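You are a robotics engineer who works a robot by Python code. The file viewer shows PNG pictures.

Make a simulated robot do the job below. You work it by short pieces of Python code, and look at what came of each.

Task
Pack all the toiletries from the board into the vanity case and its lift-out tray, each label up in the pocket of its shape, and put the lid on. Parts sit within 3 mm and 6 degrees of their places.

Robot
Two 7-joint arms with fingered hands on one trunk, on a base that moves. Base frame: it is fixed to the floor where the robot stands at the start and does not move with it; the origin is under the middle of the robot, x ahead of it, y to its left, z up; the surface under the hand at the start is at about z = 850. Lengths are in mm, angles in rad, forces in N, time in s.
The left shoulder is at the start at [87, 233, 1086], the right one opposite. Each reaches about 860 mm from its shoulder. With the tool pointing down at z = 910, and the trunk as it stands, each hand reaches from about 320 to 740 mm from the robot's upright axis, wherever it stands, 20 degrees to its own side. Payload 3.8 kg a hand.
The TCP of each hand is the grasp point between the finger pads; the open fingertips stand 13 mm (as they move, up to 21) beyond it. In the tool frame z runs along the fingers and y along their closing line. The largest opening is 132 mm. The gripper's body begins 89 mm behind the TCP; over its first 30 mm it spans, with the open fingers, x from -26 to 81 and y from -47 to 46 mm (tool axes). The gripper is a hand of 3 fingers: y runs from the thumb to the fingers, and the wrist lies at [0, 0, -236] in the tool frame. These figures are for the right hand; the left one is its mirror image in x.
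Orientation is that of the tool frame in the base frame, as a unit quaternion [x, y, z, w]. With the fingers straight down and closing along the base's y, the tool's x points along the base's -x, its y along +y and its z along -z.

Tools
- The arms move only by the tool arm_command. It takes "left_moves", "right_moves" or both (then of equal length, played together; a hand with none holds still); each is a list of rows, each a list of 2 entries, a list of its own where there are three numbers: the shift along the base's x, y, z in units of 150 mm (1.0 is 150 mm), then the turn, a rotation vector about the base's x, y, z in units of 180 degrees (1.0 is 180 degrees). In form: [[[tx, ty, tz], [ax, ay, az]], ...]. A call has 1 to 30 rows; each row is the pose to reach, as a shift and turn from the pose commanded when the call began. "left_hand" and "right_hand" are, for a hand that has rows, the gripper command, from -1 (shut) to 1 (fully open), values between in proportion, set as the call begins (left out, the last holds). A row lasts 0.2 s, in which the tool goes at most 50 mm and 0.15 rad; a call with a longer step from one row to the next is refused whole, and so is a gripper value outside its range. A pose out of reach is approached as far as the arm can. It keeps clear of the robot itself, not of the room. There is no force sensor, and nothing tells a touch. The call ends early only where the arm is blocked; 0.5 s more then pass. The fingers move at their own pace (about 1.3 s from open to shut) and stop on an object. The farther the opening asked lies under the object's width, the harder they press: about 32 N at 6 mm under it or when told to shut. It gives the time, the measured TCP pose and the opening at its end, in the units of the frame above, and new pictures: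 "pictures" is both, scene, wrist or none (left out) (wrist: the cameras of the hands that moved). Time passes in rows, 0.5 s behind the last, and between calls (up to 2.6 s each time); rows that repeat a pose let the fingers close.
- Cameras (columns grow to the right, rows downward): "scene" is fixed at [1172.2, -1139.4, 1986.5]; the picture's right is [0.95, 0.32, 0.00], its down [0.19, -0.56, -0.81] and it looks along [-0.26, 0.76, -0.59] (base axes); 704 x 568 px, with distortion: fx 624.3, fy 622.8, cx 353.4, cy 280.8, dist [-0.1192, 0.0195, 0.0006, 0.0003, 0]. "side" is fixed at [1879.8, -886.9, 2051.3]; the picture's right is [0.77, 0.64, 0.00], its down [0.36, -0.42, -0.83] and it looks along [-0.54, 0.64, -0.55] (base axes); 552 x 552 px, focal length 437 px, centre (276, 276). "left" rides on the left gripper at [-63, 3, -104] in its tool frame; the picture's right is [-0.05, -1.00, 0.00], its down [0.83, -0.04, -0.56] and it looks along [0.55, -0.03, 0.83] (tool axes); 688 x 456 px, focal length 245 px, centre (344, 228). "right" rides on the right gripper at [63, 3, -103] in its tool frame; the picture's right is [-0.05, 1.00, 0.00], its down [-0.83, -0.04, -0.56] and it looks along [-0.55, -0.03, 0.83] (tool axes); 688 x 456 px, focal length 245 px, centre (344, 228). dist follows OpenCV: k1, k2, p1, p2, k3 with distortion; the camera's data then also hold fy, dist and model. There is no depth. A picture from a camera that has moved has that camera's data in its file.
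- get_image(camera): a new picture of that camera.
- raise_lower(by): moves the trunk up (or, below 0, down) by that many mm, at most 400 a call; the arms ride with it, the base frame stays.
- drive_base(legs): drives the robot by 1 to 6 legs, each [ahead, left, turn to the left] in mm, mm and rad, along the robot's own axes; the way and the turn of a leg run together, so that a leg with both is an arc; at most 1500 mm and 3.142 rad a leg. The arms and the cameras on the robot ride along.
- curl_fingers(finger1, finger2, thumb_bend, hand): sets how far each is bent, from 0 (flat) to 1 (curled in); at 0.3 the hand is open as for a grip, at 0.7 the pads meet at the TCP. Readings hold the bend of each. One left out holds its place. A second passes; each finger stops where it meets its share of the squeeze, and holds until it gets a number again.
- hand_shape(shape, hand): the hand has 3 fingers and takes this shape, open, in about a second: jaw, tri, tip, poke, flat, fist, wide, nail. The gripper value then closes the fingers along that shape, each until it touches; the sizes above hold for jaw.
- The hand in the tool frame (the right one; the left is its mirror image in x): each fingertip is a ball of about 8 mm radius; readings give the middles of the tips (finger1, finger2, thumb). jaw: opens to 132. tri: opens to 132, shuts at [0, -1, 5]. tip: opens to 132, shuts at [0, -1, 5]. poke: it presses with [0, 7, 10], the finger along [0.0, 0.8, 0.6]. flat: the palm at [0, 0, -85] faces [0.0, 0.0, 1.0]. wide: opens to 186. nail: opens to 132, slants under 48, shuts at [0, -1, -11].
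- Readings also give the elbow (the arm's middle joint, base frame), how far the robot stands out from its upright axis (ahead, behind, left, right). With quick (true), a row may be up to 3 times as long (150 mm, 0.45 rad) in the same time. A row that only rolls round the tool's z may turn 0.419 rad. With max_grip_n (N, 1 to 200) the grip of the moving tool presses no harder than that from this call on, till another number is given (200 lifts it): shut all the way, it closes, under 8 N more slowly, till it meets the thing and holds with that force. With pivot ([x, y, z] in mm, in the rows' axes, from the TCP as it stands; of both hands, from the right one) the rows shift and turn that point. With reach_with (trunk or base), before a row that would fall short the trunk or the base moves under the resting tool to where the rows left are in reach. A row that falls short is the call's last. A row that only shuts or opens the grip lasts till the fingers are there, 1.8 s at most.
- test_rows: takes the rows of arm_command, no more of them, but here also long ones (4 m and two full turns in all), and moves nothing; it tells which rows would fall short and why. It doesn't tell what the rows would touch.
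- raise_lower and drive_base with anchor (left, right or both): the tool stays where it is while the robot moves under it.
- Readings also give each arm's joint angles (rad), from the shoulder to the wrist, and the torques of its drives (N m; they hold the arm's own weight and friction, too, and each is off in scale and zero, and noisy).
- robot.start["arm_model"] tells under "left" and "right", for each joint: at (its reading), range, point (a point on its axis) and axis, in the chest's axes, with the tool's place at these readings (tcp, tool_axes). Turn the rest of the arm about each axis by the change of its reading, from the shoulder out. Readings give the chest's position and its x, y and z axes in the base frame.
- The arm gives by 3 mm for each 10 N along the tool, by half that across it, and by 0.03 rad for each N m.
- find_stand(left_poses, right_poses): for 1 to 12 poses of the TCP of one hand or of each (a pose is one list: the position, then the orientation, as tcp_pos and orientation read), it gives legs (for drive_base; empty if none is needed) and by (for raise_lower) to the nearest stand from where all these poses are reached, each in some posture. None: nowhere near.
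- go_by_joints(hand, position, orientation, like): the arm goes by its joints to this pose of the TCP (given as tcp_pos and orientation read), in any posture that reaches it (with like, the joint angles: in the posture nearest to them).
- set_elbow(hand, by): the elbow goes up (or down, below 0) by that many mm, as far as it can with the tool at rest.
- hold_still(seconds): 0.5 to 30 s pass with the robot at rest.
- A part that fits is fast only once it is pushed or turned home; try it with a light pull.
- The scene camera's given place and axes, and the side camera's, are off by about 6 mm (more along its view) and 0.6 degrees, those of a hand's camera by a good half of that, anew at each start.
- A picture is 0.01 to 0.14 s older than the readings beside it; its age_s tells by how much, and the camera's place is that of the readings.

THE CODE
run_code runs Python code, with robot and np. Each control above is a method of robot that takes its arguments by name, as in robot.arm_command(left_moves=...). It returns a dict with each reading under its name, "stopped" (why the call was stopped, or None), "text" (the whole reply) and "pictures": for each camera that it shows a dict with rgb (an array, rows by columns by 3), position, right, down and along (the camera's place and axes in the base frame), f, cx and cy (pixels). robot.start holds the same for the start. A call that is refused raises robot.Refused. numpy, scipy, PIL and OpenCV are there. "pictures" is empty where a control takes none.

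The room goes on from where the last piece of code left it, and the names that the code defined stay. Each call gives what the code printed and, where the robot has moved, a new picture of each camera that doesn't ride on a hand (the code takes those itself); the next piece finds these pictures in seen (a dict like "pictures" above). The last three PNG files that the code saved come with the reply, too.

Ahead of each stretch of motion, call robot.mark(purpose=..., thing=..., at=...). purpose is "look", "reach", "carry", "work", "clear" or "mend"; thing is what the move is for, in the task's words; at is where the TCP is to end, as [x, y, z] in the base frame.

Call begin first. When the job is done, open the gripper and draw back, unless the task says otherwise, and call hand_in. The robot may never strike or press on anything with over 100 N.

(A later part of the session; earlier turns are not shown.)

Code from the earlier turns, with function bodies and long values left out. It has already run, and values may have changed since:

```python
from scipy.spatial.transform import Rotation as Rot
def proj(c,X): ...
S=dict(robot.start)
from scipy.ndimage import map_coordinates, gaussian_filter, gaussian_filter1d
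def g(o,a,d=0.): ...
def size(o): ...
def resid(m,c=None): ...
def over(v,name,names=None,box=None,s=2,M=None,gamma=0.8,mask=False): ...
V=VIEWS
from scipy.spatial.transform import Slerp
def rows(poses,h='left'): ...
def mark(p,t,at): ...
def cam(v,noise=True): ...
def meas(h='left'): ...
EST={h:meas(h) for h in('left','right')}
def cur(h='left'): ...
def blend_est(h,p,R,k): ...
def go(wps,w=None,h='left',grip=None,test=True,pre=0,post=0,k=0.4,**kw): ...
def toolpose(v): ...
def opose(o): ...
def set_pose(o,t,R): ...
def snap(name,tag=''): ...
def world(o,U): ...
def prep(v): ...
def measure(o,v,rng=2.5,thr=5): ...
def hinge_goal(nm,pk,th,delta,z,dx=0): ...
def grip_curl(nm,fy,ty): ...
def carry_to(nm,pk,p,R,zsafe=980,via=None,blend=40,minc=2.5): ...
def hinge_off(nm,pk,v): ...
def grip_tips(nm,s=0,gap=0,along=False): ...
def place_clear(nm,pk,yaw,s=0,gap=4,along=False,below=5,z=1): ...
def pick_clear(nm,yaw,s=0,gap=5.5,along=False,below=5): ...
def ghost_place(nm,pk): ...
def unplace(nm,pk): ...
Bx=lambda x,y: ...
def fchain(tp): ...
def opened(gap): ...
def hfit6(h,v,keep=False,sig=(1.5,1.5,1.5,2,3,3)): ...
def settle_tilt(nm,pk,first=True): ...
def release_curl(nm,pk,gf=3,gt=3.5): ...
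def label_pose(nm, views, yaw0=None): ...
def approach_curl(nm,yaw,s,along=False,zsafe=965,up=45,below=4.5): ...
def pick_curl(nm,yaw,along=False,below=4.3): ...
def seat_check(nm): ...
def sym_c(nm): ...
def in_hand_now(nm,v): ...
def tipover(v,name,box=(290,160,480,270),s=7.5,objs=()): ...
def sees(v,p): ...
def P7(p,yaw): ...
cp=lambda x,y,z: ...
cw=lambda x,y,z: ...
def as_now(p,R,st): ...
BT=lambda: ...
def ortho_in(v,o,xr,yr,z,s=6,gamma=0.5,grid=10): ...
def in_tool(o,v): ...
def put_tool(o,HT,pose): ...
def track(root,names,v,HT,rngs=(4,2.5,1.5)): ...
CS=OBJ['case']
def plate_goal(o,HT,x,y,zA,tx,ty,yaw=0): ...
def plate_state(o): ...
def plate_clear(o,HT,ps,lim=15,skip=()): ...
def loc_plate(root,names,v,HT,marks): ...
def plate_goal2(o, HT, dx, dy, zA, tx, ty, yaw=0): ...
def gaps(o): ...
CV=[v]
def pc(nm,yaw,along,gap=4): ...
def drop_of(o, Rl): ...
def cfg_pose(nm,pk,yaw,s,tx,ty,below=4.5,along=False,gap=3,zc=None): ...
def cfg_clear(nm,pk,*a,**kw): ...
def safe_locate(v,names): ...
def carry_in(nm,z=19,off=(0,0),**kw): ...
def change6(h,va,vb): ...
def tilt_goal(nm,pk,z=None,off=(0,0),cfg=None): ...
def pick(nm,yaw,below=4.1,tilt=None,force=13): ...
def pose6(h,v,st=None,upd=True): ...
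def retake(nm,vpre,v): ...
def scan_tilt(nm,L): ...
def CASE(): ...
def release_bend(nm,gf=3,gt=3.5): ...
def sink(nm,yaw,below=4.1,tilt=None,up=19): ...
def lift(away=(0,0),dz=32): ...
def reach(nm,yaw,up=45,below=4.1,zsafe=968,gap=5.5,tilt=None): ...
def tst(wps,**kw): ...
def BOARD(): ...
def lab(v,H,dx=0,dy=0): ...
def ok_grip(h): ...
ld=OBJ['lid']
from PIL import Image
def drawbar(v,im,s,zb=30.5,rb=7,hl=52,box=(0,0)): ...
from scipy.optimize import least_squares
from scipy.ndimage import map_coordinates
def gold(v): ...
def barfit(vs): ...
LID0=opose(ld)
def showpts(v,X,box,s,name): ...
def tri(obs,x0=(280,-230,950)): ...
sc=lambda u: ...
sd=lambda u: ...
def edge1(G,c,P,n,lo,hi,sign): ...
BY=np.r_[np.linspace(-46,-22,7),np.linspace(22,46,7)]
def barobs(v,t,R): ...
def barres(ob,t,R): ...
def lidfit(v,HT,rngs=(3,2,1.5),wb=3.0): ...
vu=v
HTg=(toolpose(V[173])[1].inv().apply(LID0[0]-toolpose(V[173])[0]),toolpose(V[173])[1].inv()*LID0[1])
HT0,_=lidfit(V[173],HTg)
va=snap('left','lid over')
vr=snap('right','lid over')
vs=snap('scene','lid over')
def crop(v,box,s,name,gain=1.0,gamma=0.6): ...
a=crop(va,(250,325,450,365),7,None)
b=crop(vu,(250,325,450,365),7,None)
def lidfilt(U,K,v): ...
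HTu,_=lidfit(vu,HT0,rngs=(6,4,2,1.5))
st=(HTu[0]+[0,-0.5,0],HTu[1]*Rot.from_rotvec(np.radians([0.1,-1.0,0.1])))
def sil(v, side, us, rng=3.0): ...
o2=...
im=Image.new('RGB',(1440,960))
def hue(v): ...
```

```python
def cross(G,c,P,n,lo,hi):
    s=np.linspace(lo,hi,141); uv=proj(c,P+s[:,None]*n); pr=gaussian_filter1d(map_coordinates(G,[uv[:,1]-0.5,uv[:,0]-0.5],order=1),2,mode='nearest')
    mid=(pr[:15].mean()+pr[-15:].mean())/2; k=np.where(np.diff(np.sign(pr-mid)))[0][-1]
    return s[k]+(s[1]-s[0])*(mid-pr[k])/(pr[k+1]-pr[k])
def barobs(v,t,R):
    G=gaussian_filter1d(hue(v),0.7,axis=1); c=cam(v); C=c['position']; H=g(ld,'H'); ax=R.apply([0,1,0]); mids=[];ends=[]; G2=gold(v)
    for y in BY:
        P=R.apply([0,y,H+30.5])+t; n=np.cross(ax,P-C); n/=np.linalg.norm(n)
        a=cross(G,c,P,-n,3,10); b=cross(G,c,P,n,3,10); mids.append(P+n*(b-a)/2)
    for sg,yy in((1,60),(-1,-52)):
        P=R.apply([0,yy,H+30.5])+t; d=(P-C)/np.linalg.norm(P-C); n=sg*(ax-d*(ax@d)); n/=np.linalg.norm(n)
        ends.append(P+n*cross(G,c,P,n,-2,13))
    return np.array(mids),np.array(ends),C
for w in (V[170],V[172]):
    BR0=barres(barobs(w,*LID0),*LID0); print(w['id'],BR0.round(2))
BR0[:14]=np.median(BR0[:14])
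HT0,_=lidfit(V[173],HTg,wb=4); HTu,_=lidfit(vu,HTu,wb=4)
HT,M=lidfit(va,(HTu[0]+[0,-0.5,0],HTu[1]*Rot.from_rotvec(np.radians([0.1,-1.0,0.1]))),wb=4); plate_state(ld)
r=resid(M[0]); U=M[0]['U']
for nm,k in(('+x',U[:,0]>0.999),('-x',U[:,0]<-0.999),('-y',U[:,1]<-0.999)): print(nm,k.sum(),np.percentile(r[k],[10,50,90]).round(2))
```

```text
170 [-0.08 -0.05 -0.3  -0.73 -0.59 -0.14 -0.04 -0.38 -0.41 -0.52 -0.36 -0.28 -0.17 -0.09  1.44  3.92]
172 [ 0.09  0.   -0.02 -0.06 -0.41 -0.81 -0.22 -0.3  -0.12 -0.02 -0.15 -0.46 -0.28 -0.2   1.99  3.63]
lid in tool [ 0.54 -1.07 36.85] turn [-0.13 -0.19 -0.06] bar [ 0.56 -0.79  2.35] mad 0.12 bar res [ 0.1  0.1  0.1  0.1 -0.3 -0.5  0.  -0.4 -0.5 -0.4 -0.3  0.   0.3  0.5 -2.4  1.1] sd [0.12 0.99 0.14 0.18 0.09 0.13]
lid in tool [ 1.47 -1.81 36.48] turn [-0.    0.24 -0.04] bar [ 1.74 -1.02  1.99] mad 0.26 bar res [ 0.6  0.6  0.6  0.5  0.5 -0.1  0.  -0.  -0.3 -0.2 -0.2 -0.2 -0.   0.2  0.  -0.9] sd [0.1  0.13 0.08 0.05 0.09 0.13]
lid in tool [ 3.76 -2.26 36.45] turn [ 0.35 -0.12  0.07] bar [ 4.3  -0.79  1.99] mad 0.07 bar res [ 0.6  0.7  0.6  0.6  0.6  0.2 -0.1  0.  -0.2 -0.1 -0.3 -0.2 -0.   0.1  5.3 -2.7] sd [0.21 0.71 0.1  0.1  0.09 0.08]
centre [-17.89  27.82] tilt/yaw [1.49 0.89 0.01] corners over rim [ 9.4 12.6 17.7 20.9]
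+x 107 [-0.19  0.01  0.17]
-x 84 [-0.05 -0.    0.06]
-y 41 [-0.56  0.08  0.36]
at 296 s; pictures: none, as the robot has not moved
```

```python
def barobs(v,t,R):
    G=gaussian_filter1d(hue(v),0.7,axis=1); c=cam(v); C=c['position']; H=g(ld,'H'); ax=R.apply([0,1,0]); mids=[];ends=[]; G2=gold(v)
    for y in BY:
        P=R.apply([0,y,H+30.5])+t; n=np.cross(ax,P-C); n/=np.linalg.norm(n)
        a=edge1(G2,c,P,n,-11,-3,1)[1]; b=edge1(G2,c,P,n,3,11,-1)[1]; mids.append(P+n*(a+b)/2)
    for sg,yy in((1,60),(-1,-52)):
        P=R.apply([0,yy,H+30.5])+t; d=(P-C)/np.linalg.norm(P-C); n=sg*(ax-d*(ax@d)); n/=np.linalg.norm(n)
        ends.append(P+n*cross(G,c,P,n,-2,13))
    return np.array(mids),np.array(ends),C
BR0=barres(barobs(V[172],*LID0),*LID0); BR0[:14]=-0.14
def lidfit(v,HT,rngs=(3,2,1.5),wb=3.0,far=1.0,show=True):
    put_tool(ld,HT,toolpose(v)); c=cam(v)
    for rg in rngs:
        t0,R0=opose(ld); m=measure(ld,v,rg); ob=barobs(v,t0,R0); Xl=m['U'][:,:3]*size(ld); w=m['w']*np.where(m['U'][:,1]<-0.999,far,1)
        def f(x):
            R=Rot.from_rotvec(np.radians(x[3:]))*R0; t=t0+x[:3]; b=(barres(ob,t,R)-BR0)
            return np.r_[((proj(c,R.apply(Xl)+t)-m['uv'])*m['n']).sum(1)*w,b[:14]*wb,np.repeat(b[14],150),np.repeat(b[15],30)]
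        r=least_squares(f,np.zeros(6),loss='soft_l1',f_scale=0.5); set_pose(ld,t0+r.x[:3],Rot.from_rotvec(np.radians(r.x[3:]))*R0)
    H2=in_tool(ld,v); rr=resid(m); U=m['U']; b=barres(ob,*opose(ld))-BR0
    if show: print('turn',np.degrees((HT[1].inv()*H2[1]).as_rotvec()).round(2),'bar',(H2[0]+H2[1].apply([0,0,g(ld,'H')+30.5])).round(2),'edges',[np.median(rr[k]).round(2) for k in(U[:,0]>0.999,U[:,0]<-0.999,U[:,1]<-0.999) if k.any()],'bar res',np.median(b[:7]).round(2),np.median(b[7:14]).round(2),b[14:].round(2))
    return H2,[m]
HT0,_=lidfit(V[173],HTg); HTu,_=lidfit(vu,HTu); 
for far in(0,1):
    HT,M=lidfit(va,(HTu[0]+[0,-0.5,0],HTu[1]*Rot.from_rotvec(np.radians([0.1,-1.0,0.1]))),far=far); plate_state(ld)
_=lidfit(vu,HTu,far=0); _=lidfit(V[173],HTg,far=0); put_tool(ld,HT,toolpose(va))
```

```text
turn [ 0.05 -0.23  0.05] bar [ 1.74 -0.77  2.47] edges [np.float64(-0.09), np.float64(-0.32), np.float64(0.02)] bar res -0.0 0.09 [-0.01  0.01]
turn [ 0.   -0.27  0.06] bar [ 1.67 -0.58  2.09] edges [np.float64(-0.01), np.float64(-0.3), np.float64(-0.17)] bar res 0.09 -0.02 [-0.01 -0.32]
turn [ 0.28 -0.05  0.01] bar [ 1.64 -0.38  1.9 ] edges [np.float64(0.04), np.float64(0.03), np.float64(-1.24)] bar res 0.04 -0.04 [0.03 0.29]
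centre [-18.2   30.44] tilt/yaw [1.43 0.68 0.  ] corners over rim [10.1 12.6 18.  20.5]
turn [-0.   -0.02 -0.06] bar [ 1.65 -0.39  1.71] edges [np.float64(0.08), np.float64(0.12), np.float64(-0.29)] bar res 0.03 0.03 [ 0.03 -0.06]
centre [-18.19  30.28] tilt/yaw [ 1.15  0.72 -0.07] corners over rim [11.  13.6 17.4 20. ]
turn [ 0.3  -0.    0.06] bar [ 1.67 -0.59  2.31] edges [np.float64(0.12), np.float64(-0.04), np.float64(-1.22)] bar res 0.1 -0.04 [0.01 0.05]
turn [-0.08 -0.23 -0.  ] bar [ 1.75 -0.76  2.42] edges [np.float64(-0.08), np.float64(-0.3), np.float64(0.47)] bar res -0.03 0.11 [-0.02 -0.12]
at 296 s; pictures: none, as the robot has not moved
```

```python
def lidcheck(w,sides=None,rng=2.0):
    # residuals (mm, normal to the ray) of lid top edges and case edges in another camera
    out={}
    for o in (ld,CS):
        m=measure(o,w,rng)
        if m is None: continue
        r=resid(m); U=m['U']; d=(world(o,U)-cam(w)['position'])@cam(w)['along']/w['f']
        for nm,k in(('+x',U[:,0]>0.999),('-x',U[:,0]<-0.999),('+y',U[:,1]>0.999),('-y',U[:,1]<-0.999)):
            for z,kz in(('top',U[:,2]>0.99),('bot',U[:,2]<0.01)):
                kk=k&kz&(np.abs(U[:,:2]).min(1)<0.95)
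                if kk.sum()>6: out[o['name'][:3]+nm+z]=(int(kk.sum()),float(np.median(-r[kk]*d[kk]).round(2)))
    return out
put_tool(ld,HT,toolpose(va))
print('scene',lidcheck(vs)); print('right',lidcheck(vr))
a=over(vs,None,['lid','case'],box=np.array([215,295,395,465]),s=7,gamma=0.6); a.save('a.png')
b=over(vr,None,['lid','case'],box=np.array([548,220,688,380]),s=7,gamma=0.6); b.save('b.png')
crop(vs,(215,295,395,465),7,'c.png')
```

```text
scene {'lid-xtop': (54, 2.19), 'lid+ytop': (40, 1.64), 'cas+xtop': (58, -2.76), 'cas+xbot': (63, 0.4), 'cas-ytop': (40, -4.12), 'cas-ybot': (40, -0.13)}
right {'lid+xtop': (19, -1.15), 'cas-xbot': (43, 0.22)}
Traceback (most recent call last):
  File "code172", line 15, in <module>
    a=over(vs,None,['lid','case'],box=np.array([215,295,395,465]),s=7,gamma=0.6); a.save('a.png')
  File "code10", line 200, in over
    im=Image.fromarray(rgb.astype(np.uint8)); box=box or (0,0,im.width,im.height); im=im.crop(box); im=im.resize((int(im.width*s),int(im.height*s)),Image.BICUBIC); d=ImageDraw.Draw(im); c=cam(v)
                                                  ^^^^^^^^^^^^^^^^^^^^^^^^^^^^^^^
ValueError: The truth value of an array with more than one element is ambiguous. Use a.any() or a.all()
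at 296 s; pictures: none, as the robot has not moved
```

```python
a=over(vs,None,['lid','case'],box=(215,295,395,465),s=7,gamma=0.6); a.save('a.png')
b=over(vr,None,['lid','case'],box=(548,220,688,380),s=7,gamma=0.6); b.save('b.png')
crop(vs,(215,295,395,465),7,'c.png')
# the same check with the lid lying on the table, for the scene camera's bias
set_pose(ld,*LID0); sv=[w for w in V if w['name']=='scene']; print([(w['id'],w.get('tag')) for w in sv][-5:]); print(lidcheck(sv[-2])); put_tool(ld,HT,toolpose(va))
```

```text
[(13, ''), (38, ''), (87, 'floss in'), (174, 'pre lid'), (179, 'lid over')]
{'lid-xtop': (41, 0.85), 'lid+ytop': (40, 1.49), 'cas+xtop': (63, -0.3), 'cas+xbot': (62, 0.51), 'cas-xtop': (63, -0.54), 'cas+ytop': (40, -0.55), 'cas-ytop': (40, 0.34), 'cas-ybot': (40, -0.13)}
at 296 s; pictures: a.png, b.png, c.png
```

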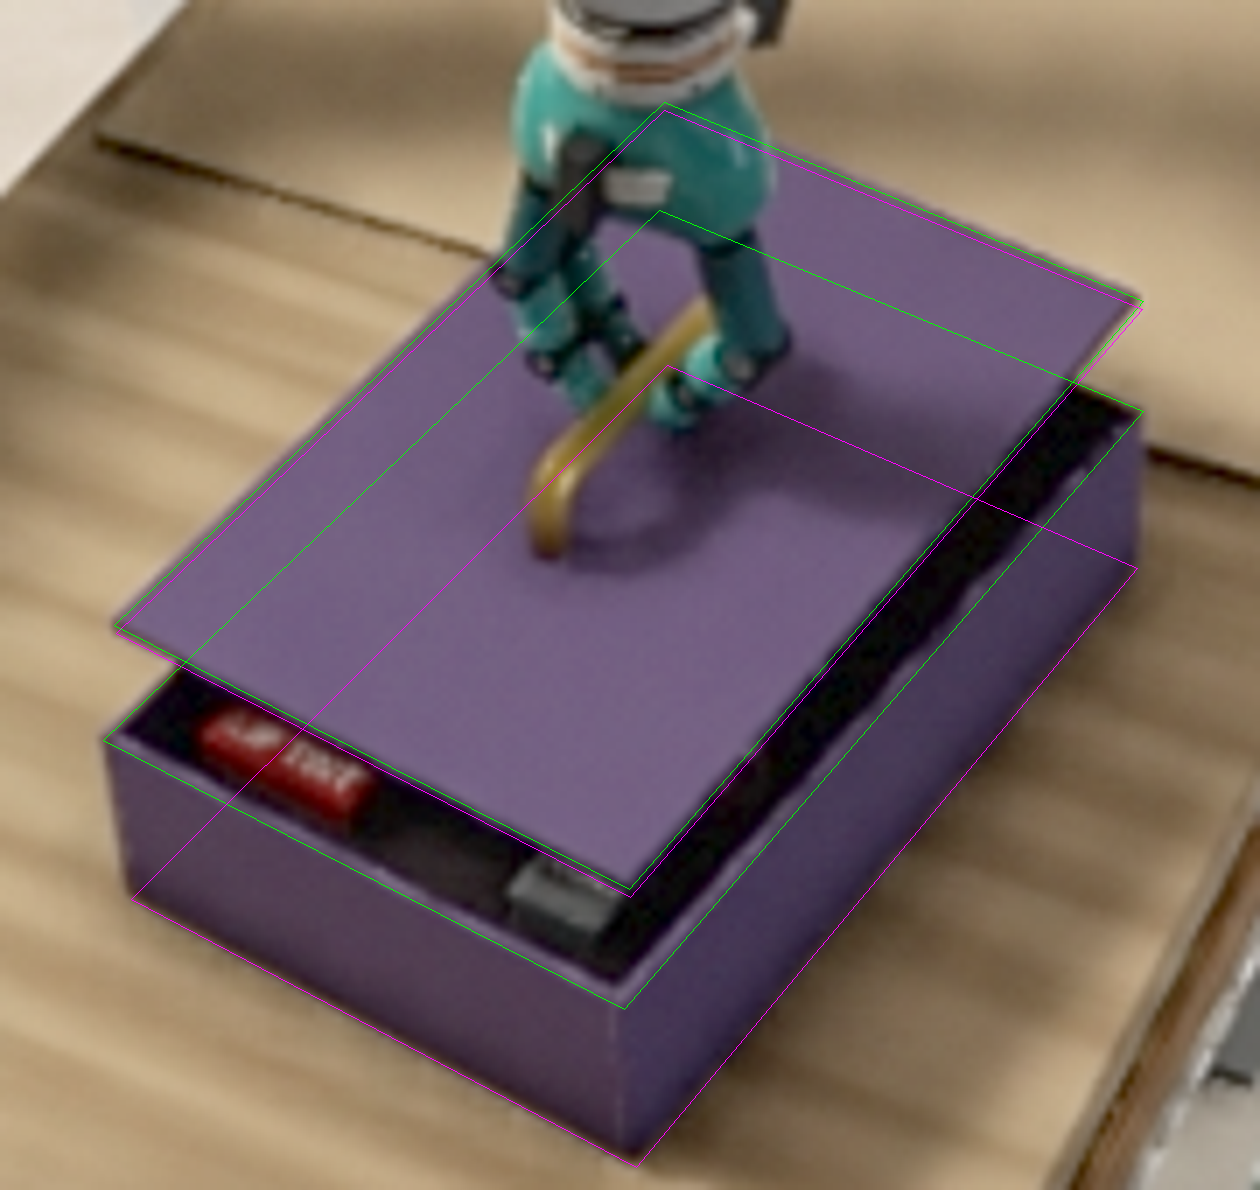

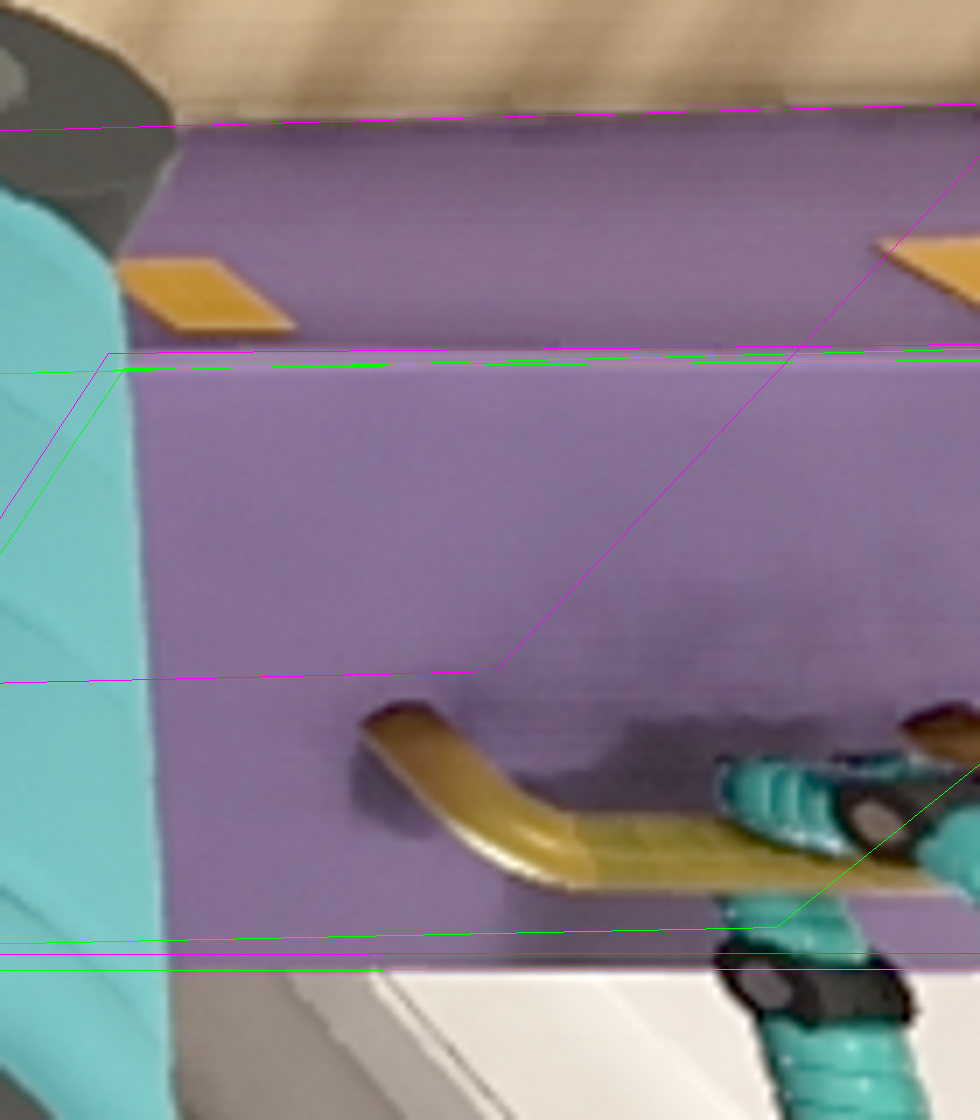

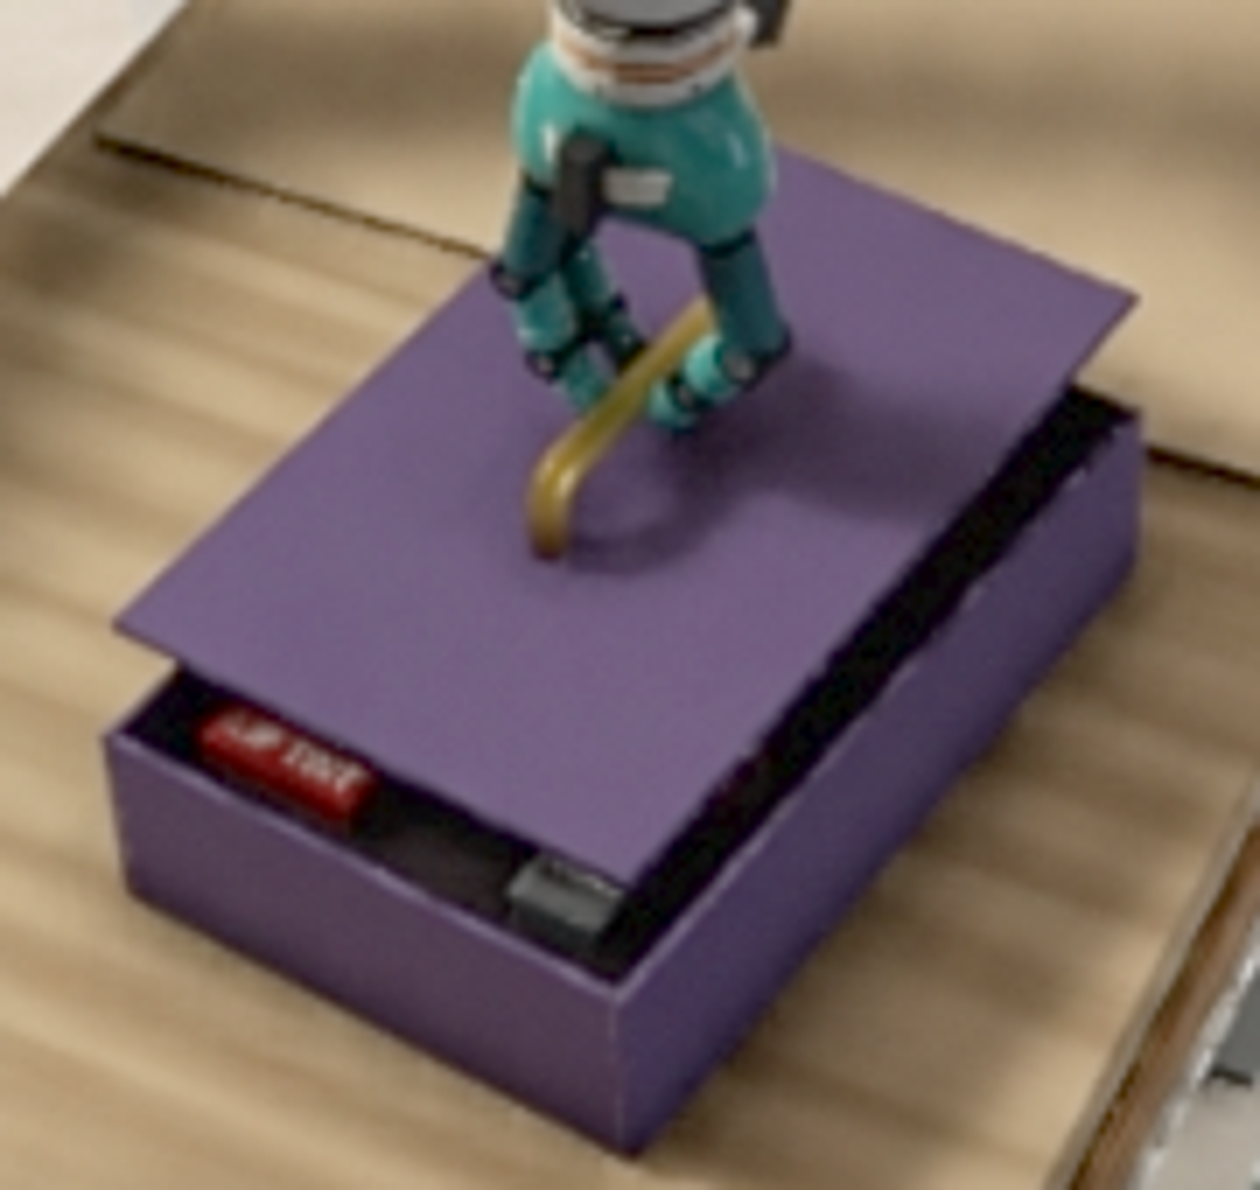

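```python
HT,M=lidfit(va,HT,far=0.35); m,rv,X=plate_state(ld)
Rc=opose(CS)[1]; pt,Rt=toolpose(va); corr=Rc.apply([-19.3-m[0],30.0-m[1],0.6]); EST['left']=(pt+corr,Rt); print(corr, EST['left'][0]-meas('left')[0])
g1=plate_goal2(ld,HT,-4.5,5.5,7.5,1.2,1.9); g2=plate_goal2(ld,HT,-2.4,2.6,1.8,1.2,2.0)
mark('carry','lid',plate_goal2(ld,HT,0,0,0,0,0)[0])
go([(g1[0],g1[1],6),g2],vstart=7,vend=3,acc=5,vmax=14)
vb=snap('left','lid dip'); vs=snap('scene','lid dip'); vr=snap('right','lid dip')
HT,M=lidfit(vb,HT,rngs=(4,2,1.5),far=0.35); plate_state(ld); print('vs reading',(toolpose(vb)[0]-vb['tcp']).round(1))
print('scene',lidcheck(vs)); print('right',lidcheck(vr))
crop(vs,(215,295,395,465),7,'c.png'); over(vb,'ov.png',['lid','case'],s=2,M=M); over(vr,'b.png',['lid','case'],box=(548,220,688,380),s=7,gamma=0.6);
```

```text
turn [ 0.17 -0.02  0.05] bar [ 1.65 -0.39  1.83] edges [np.float64(0.07), np.float64(0.06), np.float64(-0.93)] bar res 0.04 -0.01 [0.03 0.15]
centre [-18.19  30.38] tilt/yaw [ 1.32  0.69 -0.02] corners over rim [10.4 12.9 17.8 20.3]
[-1.16487403 -0.12812961  0.6       ] [-0.37157769 -0.37714308 -0.6196305 ]
t=297.7 rows=5 tcp=[ 714.9 -167.9  974.6] err=[-1.6 -0.4  1.2] rot=[ 0.07 -0.09  0.07] w=9.3 tips=[[-11.6, 11.0, 5.1], [12.4, 12.0, 4.8], [-0.1, -12.5, 3.5]] stop=None
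turn [-0.01 -0.01  0.19] bar [ 1.7  -0.38  2.17] edges [np.float64(0.07), np.float64(0.03), np.float64(0.04)] bar res 0.1 -0.1 [0.04 0.41]
centre [-3.69  1.08] tilt/yaw [1.32 1.81 0.13] corners over rim [ 1.1  7.8  8.5 15.1]
vs reading [-0.  -0.7 -1.5]
scene {'lid-xtop': (58, 1.28), 'lid+ytop': (42, 1.55), 'cas+xtop': (63, -0.81), 'cas+xbot': (63, 0.55), 'cas-ytop': (20, -0.95), 'cas-ybot': (40, -0.14)}
right {'lid+xtop': (9, 1.82), 'cas-xtop': (29, -0.4), 'cas-xbot': (42, 0.35)}
at 298 s; pictures: scene, side, c.png, ov.png, b.png
```

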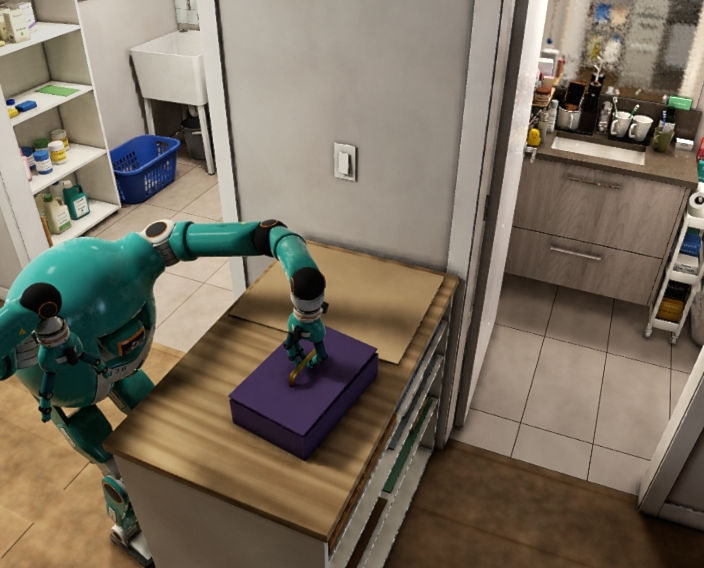

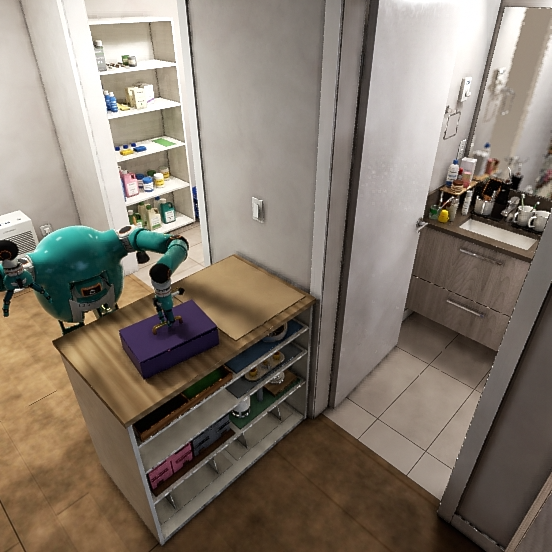

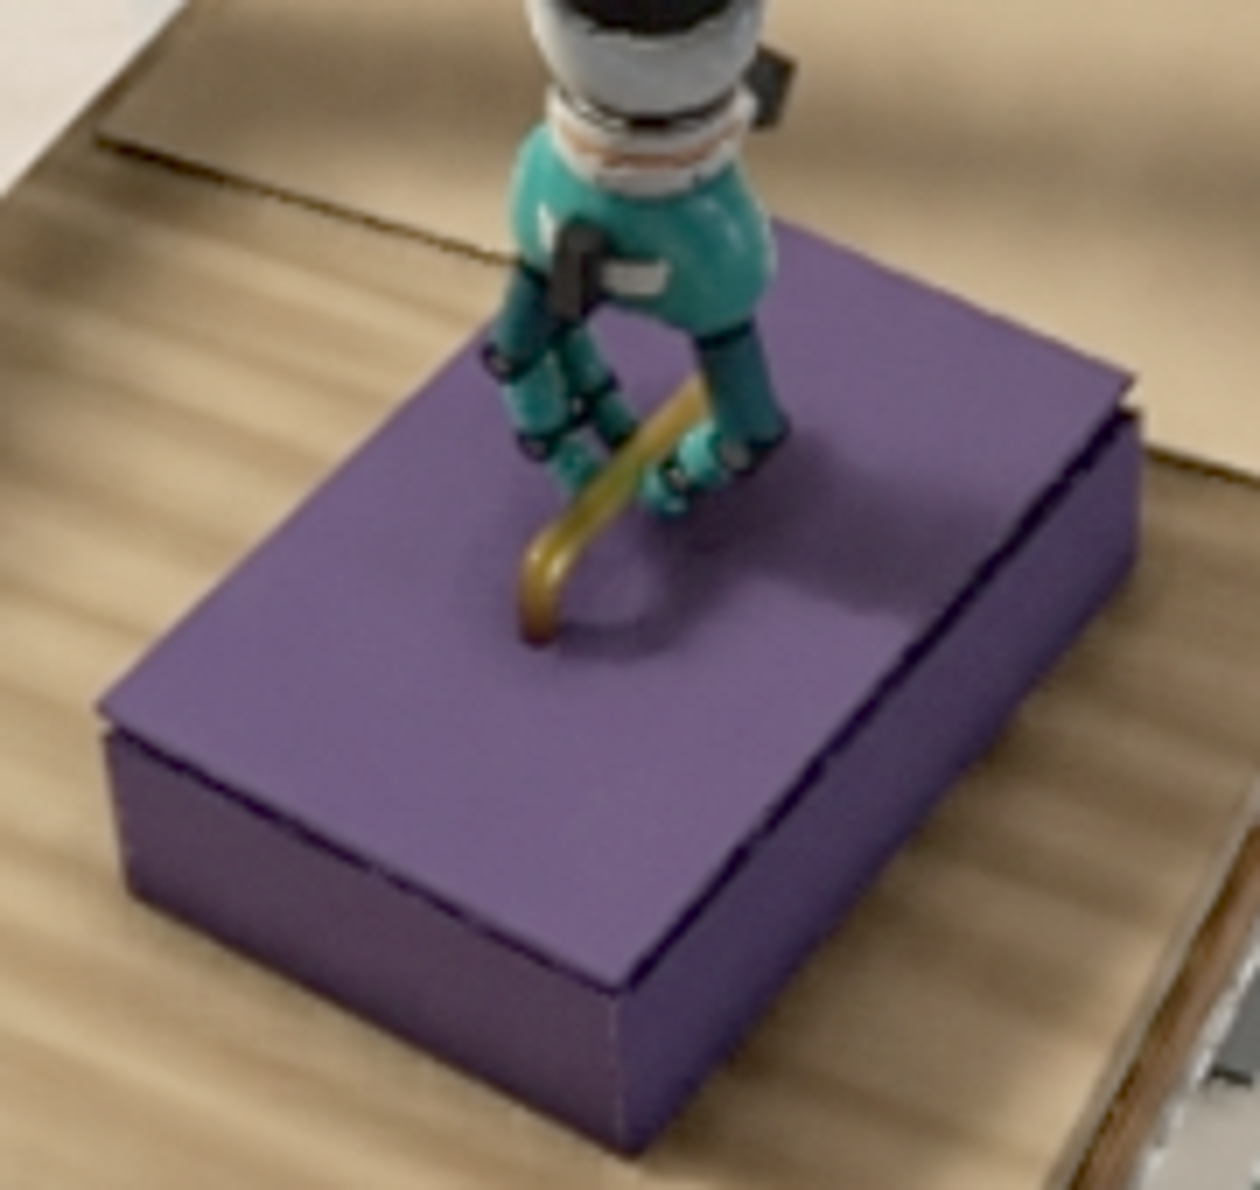

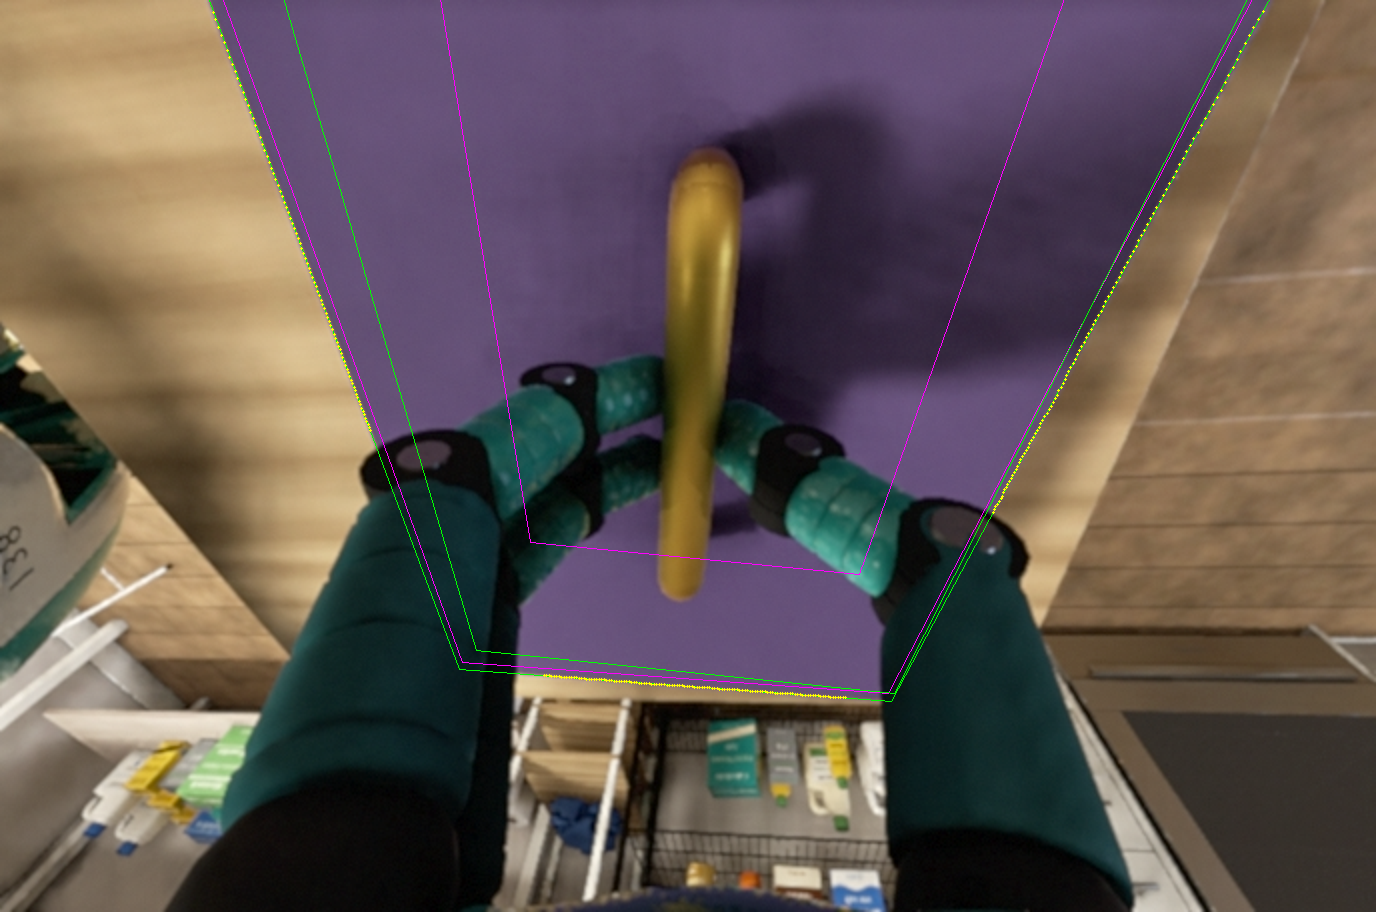

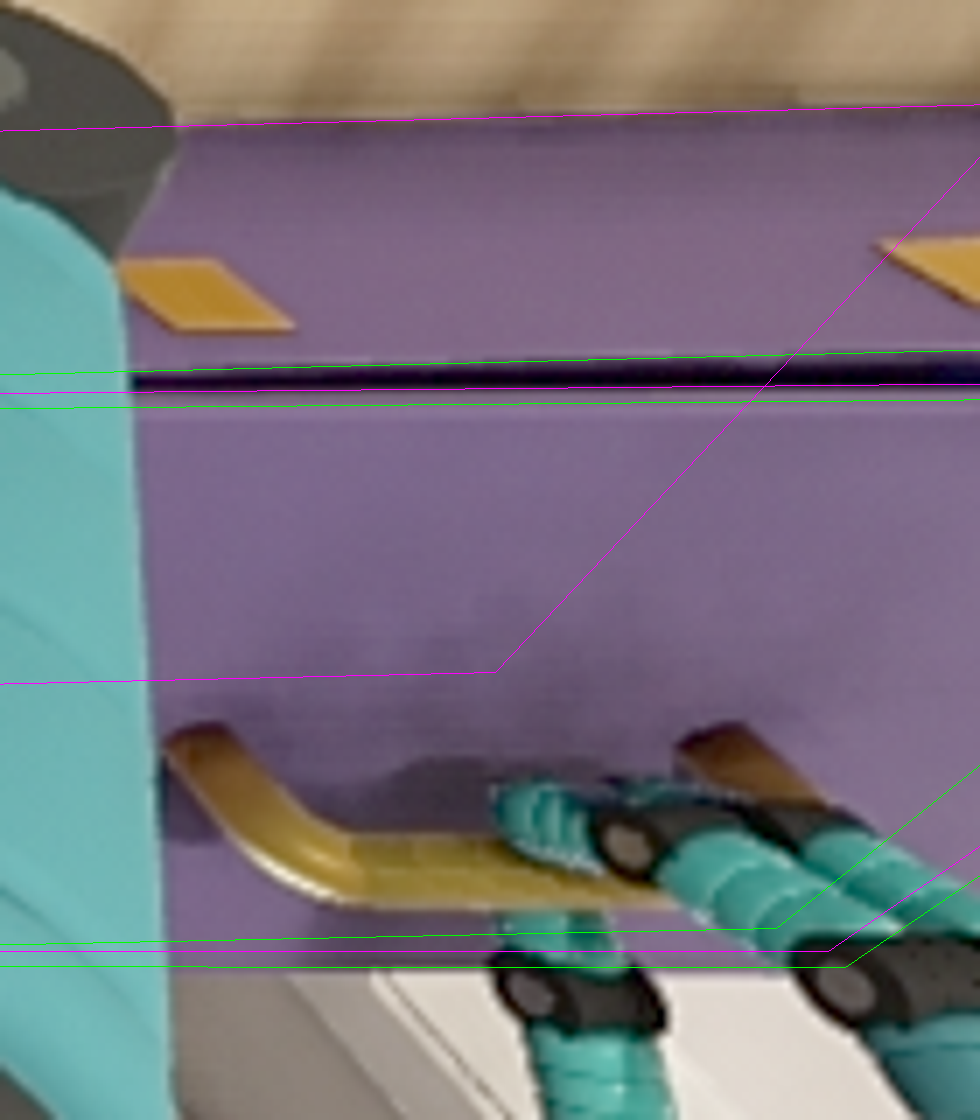

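```python
m,rv,X=plate_state(ld); pt,Rt=toolpose(vb); corr=Rc.apply([-3.6-m[0],1.5-m[1],1.1]); EST['left']=(pt+corr,Rt)
g1=plate_goal2(ld,HT,0.5,-0.4,1.0,1.1,1.7); g2=plate_goal2(ld,HT,0.6,-0.5,0.3,0.2,0.9); g3=plate_goal2(ld,HT,0.5,-0.4,-1.2,0,0)
ps=[((cur()[0]+g1[0])/2,cur()[1]),g1,((g1[0]+g2[0])/2,Slerp([0,1],Rot.concatenate([g1[1],g2[1]]))(0.5)),g2,((g3[0]+g2[0])/2,Slerp([0,1],Rot.concatenate([g2[1],g3[1]]))(0.5)),g3]
print(np.array([p-cur()[0] for p,_ in ps]).round(1))
def run(ps,h='left',**kw):
    rw=rows(ps,h); t=robot.test_rows(**{h+'_moves':rw})['text']; assert t.startswith('every row'),t
    r=robot.arm_command(**{h+'_moves':rw},**kw); S.update(r); p,R=meas(h); blend_est(h,*ps[-1],0.0)
    print(f"t={S['t']} tcp={p} err={(p-ps[-1][0]).round(1)} rot={np.degrees((R*ps[-1][1].inv()).as_rotvec()).round(2)} w={S[h+'_grip_width']} tips={S[h+'_fingertips']} stop={r['stopped']}")
tq0=np.array(S['left_torques']) if 'left_torques' in S else None
run(ps)
vc=snap('left','lid down'); vs=snap('scene','lid down'); vr=snap('right','lid down')
HT,M=lidfit(vc,HT,rngs=(4,2,1.5),far=0.35); plate_state(ld); print('vs reading',(toolpose(vc)[0]-vc['tcp']).round(1))
print('scene',lidcheck(vs)); print('right',lidcheck(vr))
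crop(vs,(215,295,395,465),7,'c.png'); over(vc,'ov.png',['lid','case'],s=2,M=M); crop(vr,(548,220,688,380),7,'b.png');
```

```text
centre [-3.69  1.08] tilt/yaw [1.32 1.81 0.13] corners over rim [ 1.1  7.8  8.5 15.1]
[[  1.8  -1.3  -1. ]
 [  3.5  -2.7  -2. ]
 [  3.4  -2.4  -4.4]
 [  3.3  -2.1  -6.7]
 [  3.   -1.9  -8.6]
 [  2.7  -1.7 -10.4]]
t=299.3 tcp=[ 718.8 -170.   964.5] err=[ 1.  -0.1  0.8] rot=[0.2  0.13 0.15] w=9.3 tips=[[-12.3, 12.1, 4.4], [12.4, 12.0, 4.8], [-0.1, -12.5, 3.5]] stop=None
turn [-0.38 -0.24 -0.  ] bar [ 1.84 -0.07  1.7 ] edges [np.float64(0.03), np.float64(0.04), np.float64(0.15)] bar res 0.08 -0.11 [0.03 0.32]
centre [ 0.4  -1.71] tilt/yaw [-0.2  -0.04  0.05] corners over rim [ 0.5  0.4 -0.6 -0.8]
vs reading [-1.1 -1.  -0.2]
scene {'lid-xtop': (56, 1.23), 'lid+ytop': (41, 1.97), 'cas+xbot': (63, 0.39), 'cas-ybot': (40, -0.14)}
right {'lid+ytop': (14, 1.88), 'cas-xbot': (42, 0.33)}
at 299 s; pictures: scene, side, c.png, ov.png, b.png
```

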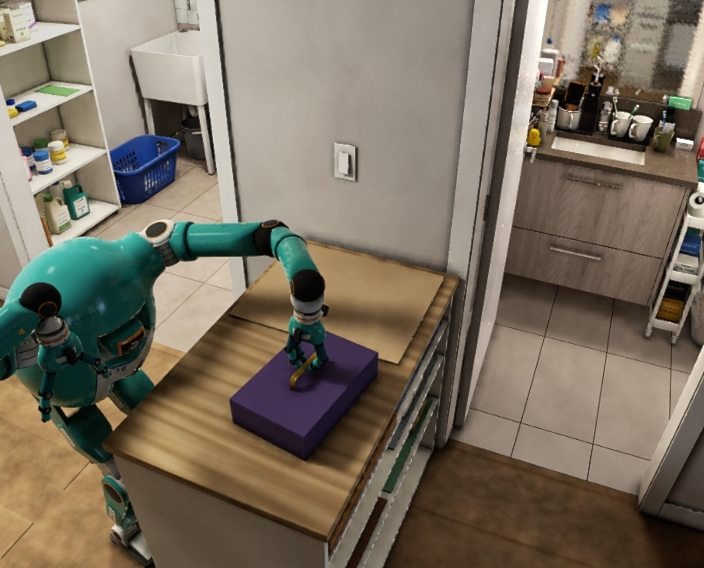

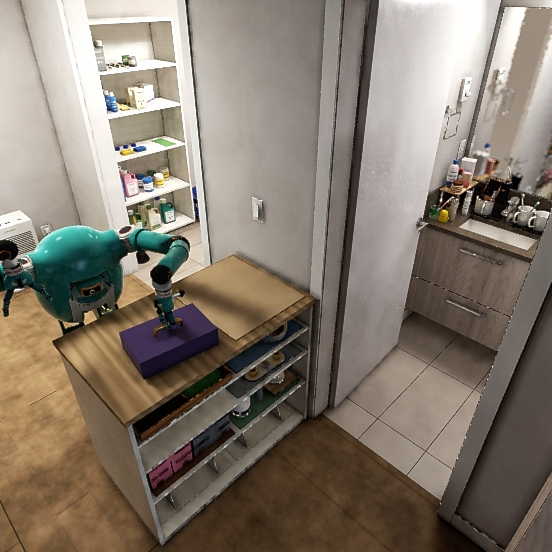

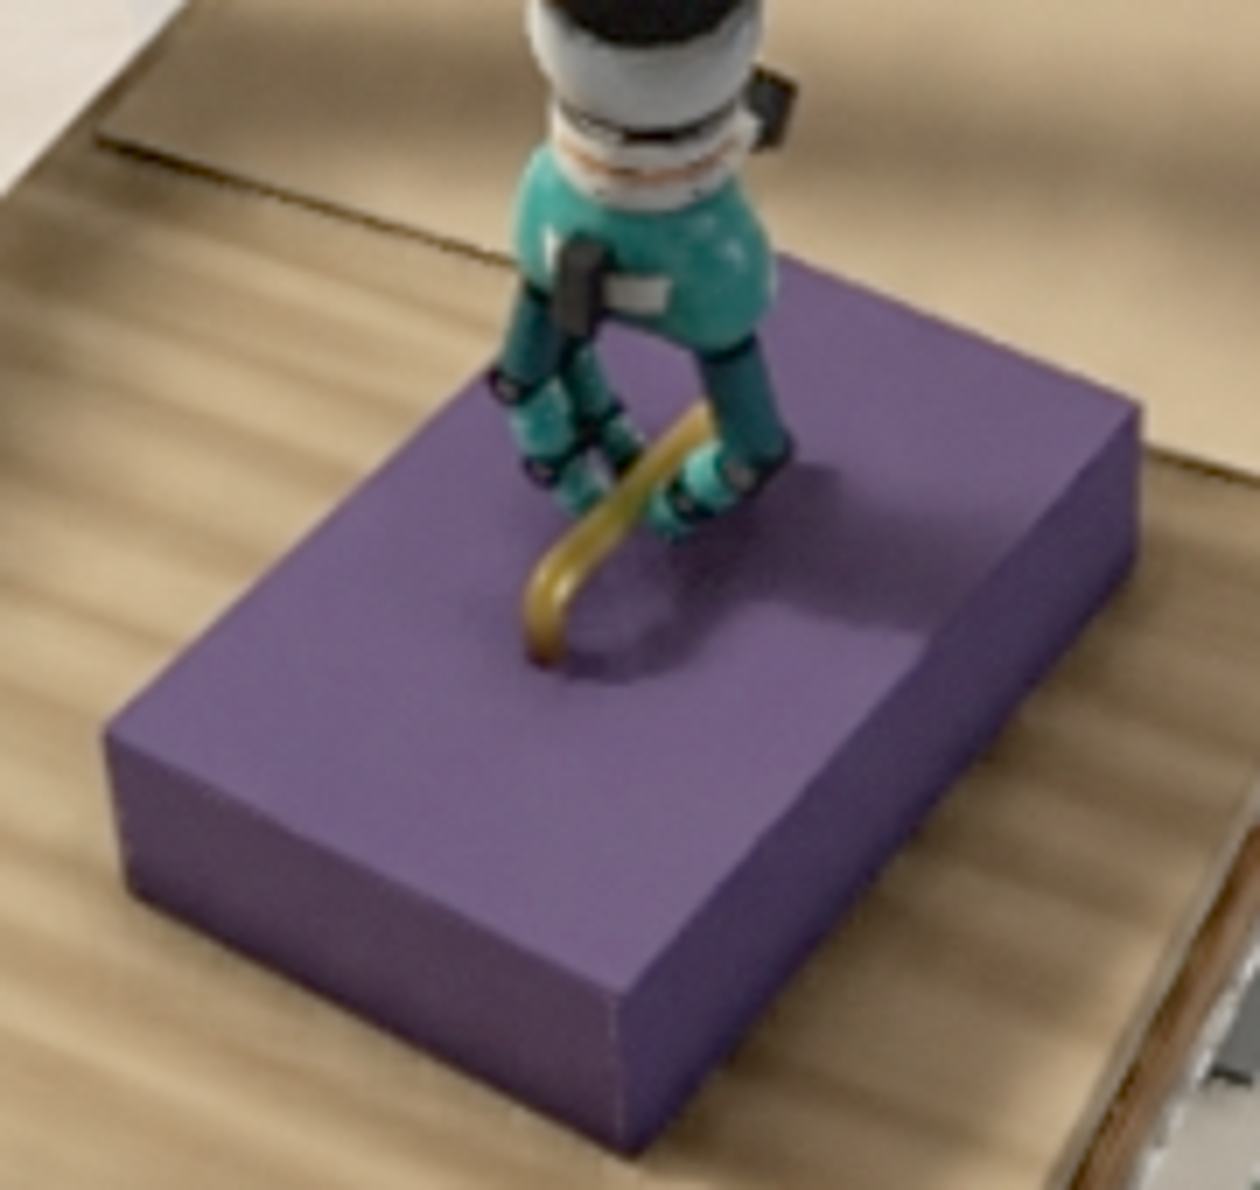

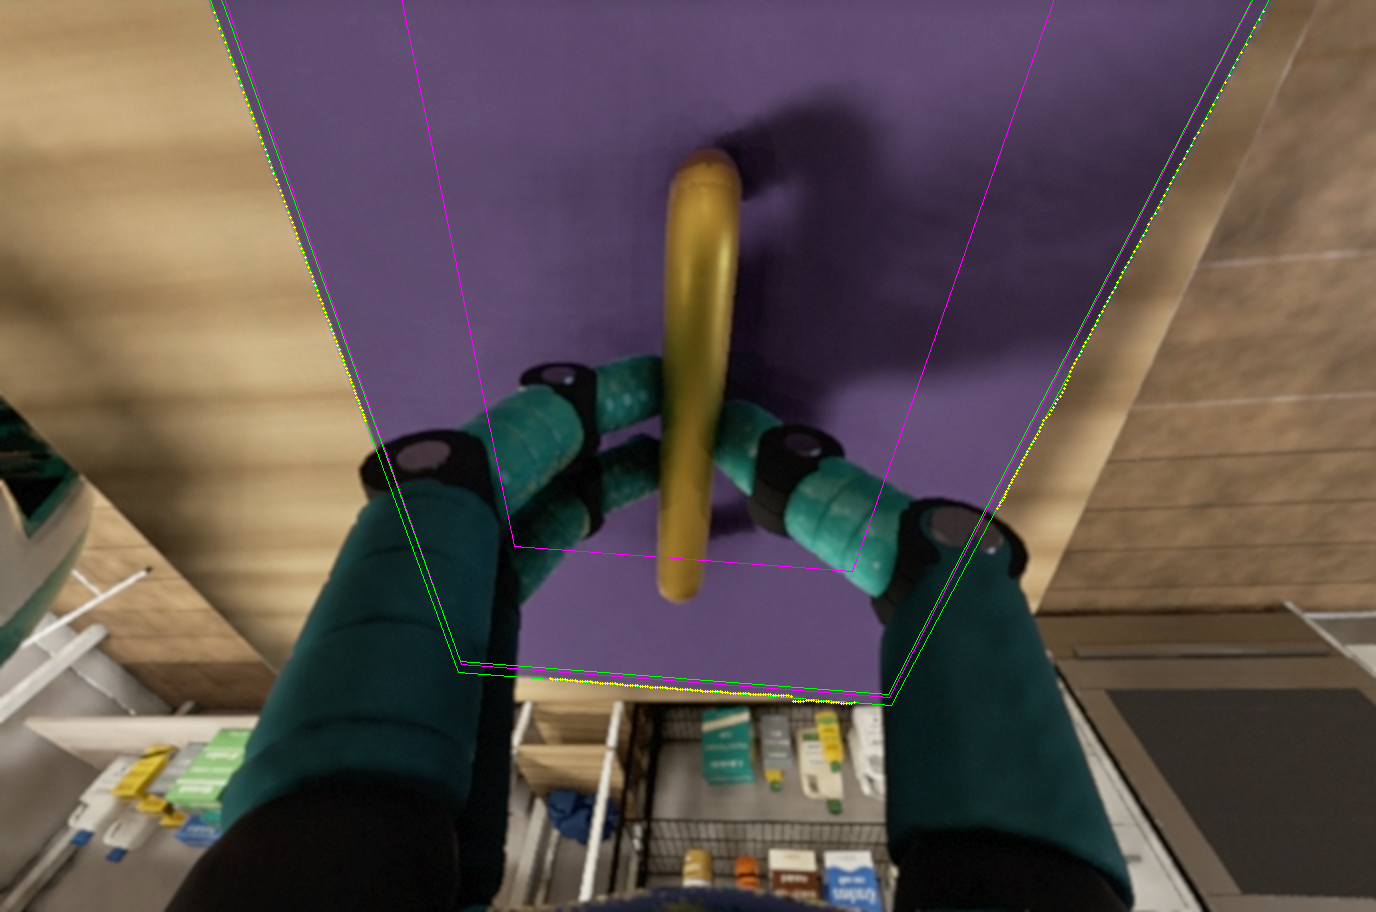

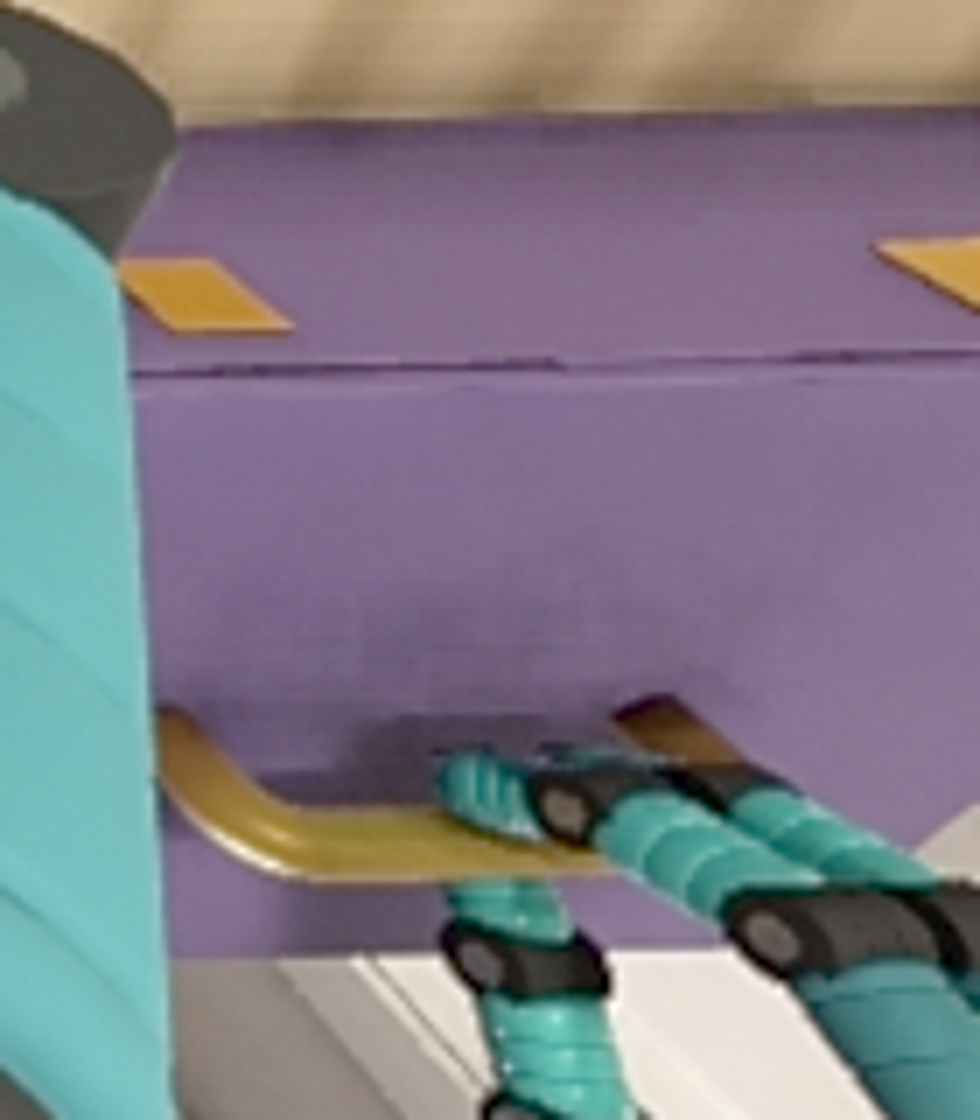

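```python
print({k:S[k] for k in S if 'torq' in k})
vs0,vr0=vs,vr
p0,R0=cur(); mark('work','lid',p0+[0,0,-2])
run([(p0+[0,0,-d],R0) for d in(2,4.5,6.5)])
print({k:S[k] for k in S if 'torq' in k})
vd_=snap('left','lid press'); vs=snap('scene','lid press'); vr=snap('right','lid press')
HT2,M=lidfit(vd_,HT,rngs=(4,2,1.5),far=0.35); plate_state(ld); print('vs reading',(toolpose(vd_)[0]-vd_['tcp']).round(1))
put_tool(ld,HT,toolpose(vc)); print('scene',lidcheck(vs)); print('right',lidcheck(vr))
im=Image.new('RGB',(1400,800)); im.paste(crop(vr0,(560,250,660,364),7,None),(0,0)); im.paste(crop(vr,(560,250,660,364),7,None),(700,0)); im.save('b.png')
Image.fromarray(vd_['rgb']).resize((1376,912),Image.LANCZOS).save('lf.png')
```

```text
{'left_joint torques': [16.95, 5.38, 6.13, -0.92, -0.48, -0.45, 0.1], 'right_joint torques': [6.14, 1.59, 3.61, -2.27, -0.08, 0.06, 0.03]}
t=300.4 tcp=[ 719.5 -169.4  957.1] err=[ 1.7  0.5 -0.1] rot=[0.28 0.04 0.24] w=4.3 tips=[[-12.3, 2.1, 1.4], [12.0, 1.7, 2.1], [-0.5, -0.7, -2.8]] stop=None
{'left_joint torques': [18.24, 4.78, 6.74, -0.44, 0.05, 0.03, 0.05], 'right_joint torques': [6.78, 1.26, 3.61, -2.4, -0.03, 0.1, -0.01]}
Traceback (most recent call last):
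  File "code176", line 7, in <module>
    HT2,M=lidfit(vd_,HT,rngs=(4,2,1.5),far=0.35); plate_state(ld); print('vs reading',(toolpose(vd_)[0]-vd_['tcp']).round(1))
          ~~~~~~^^^^^^^^^^^^^^^^^^^^^^^^^^^^^^^^
  File "code171", line 14, in lidfit
    t0,R0=opose(ld); m=measure(ld,v,rg); ob=barobs(v,t0,R0); Xl=m['U'][:,:3]*size(ld); w=m['w']*np.where(m['U'][:,1]<-0.999,far,1)
                                                                ~^^^^^
TypeError: 'NoneType' object is not subscriptable
at 300 s; pictures: scene, side
```

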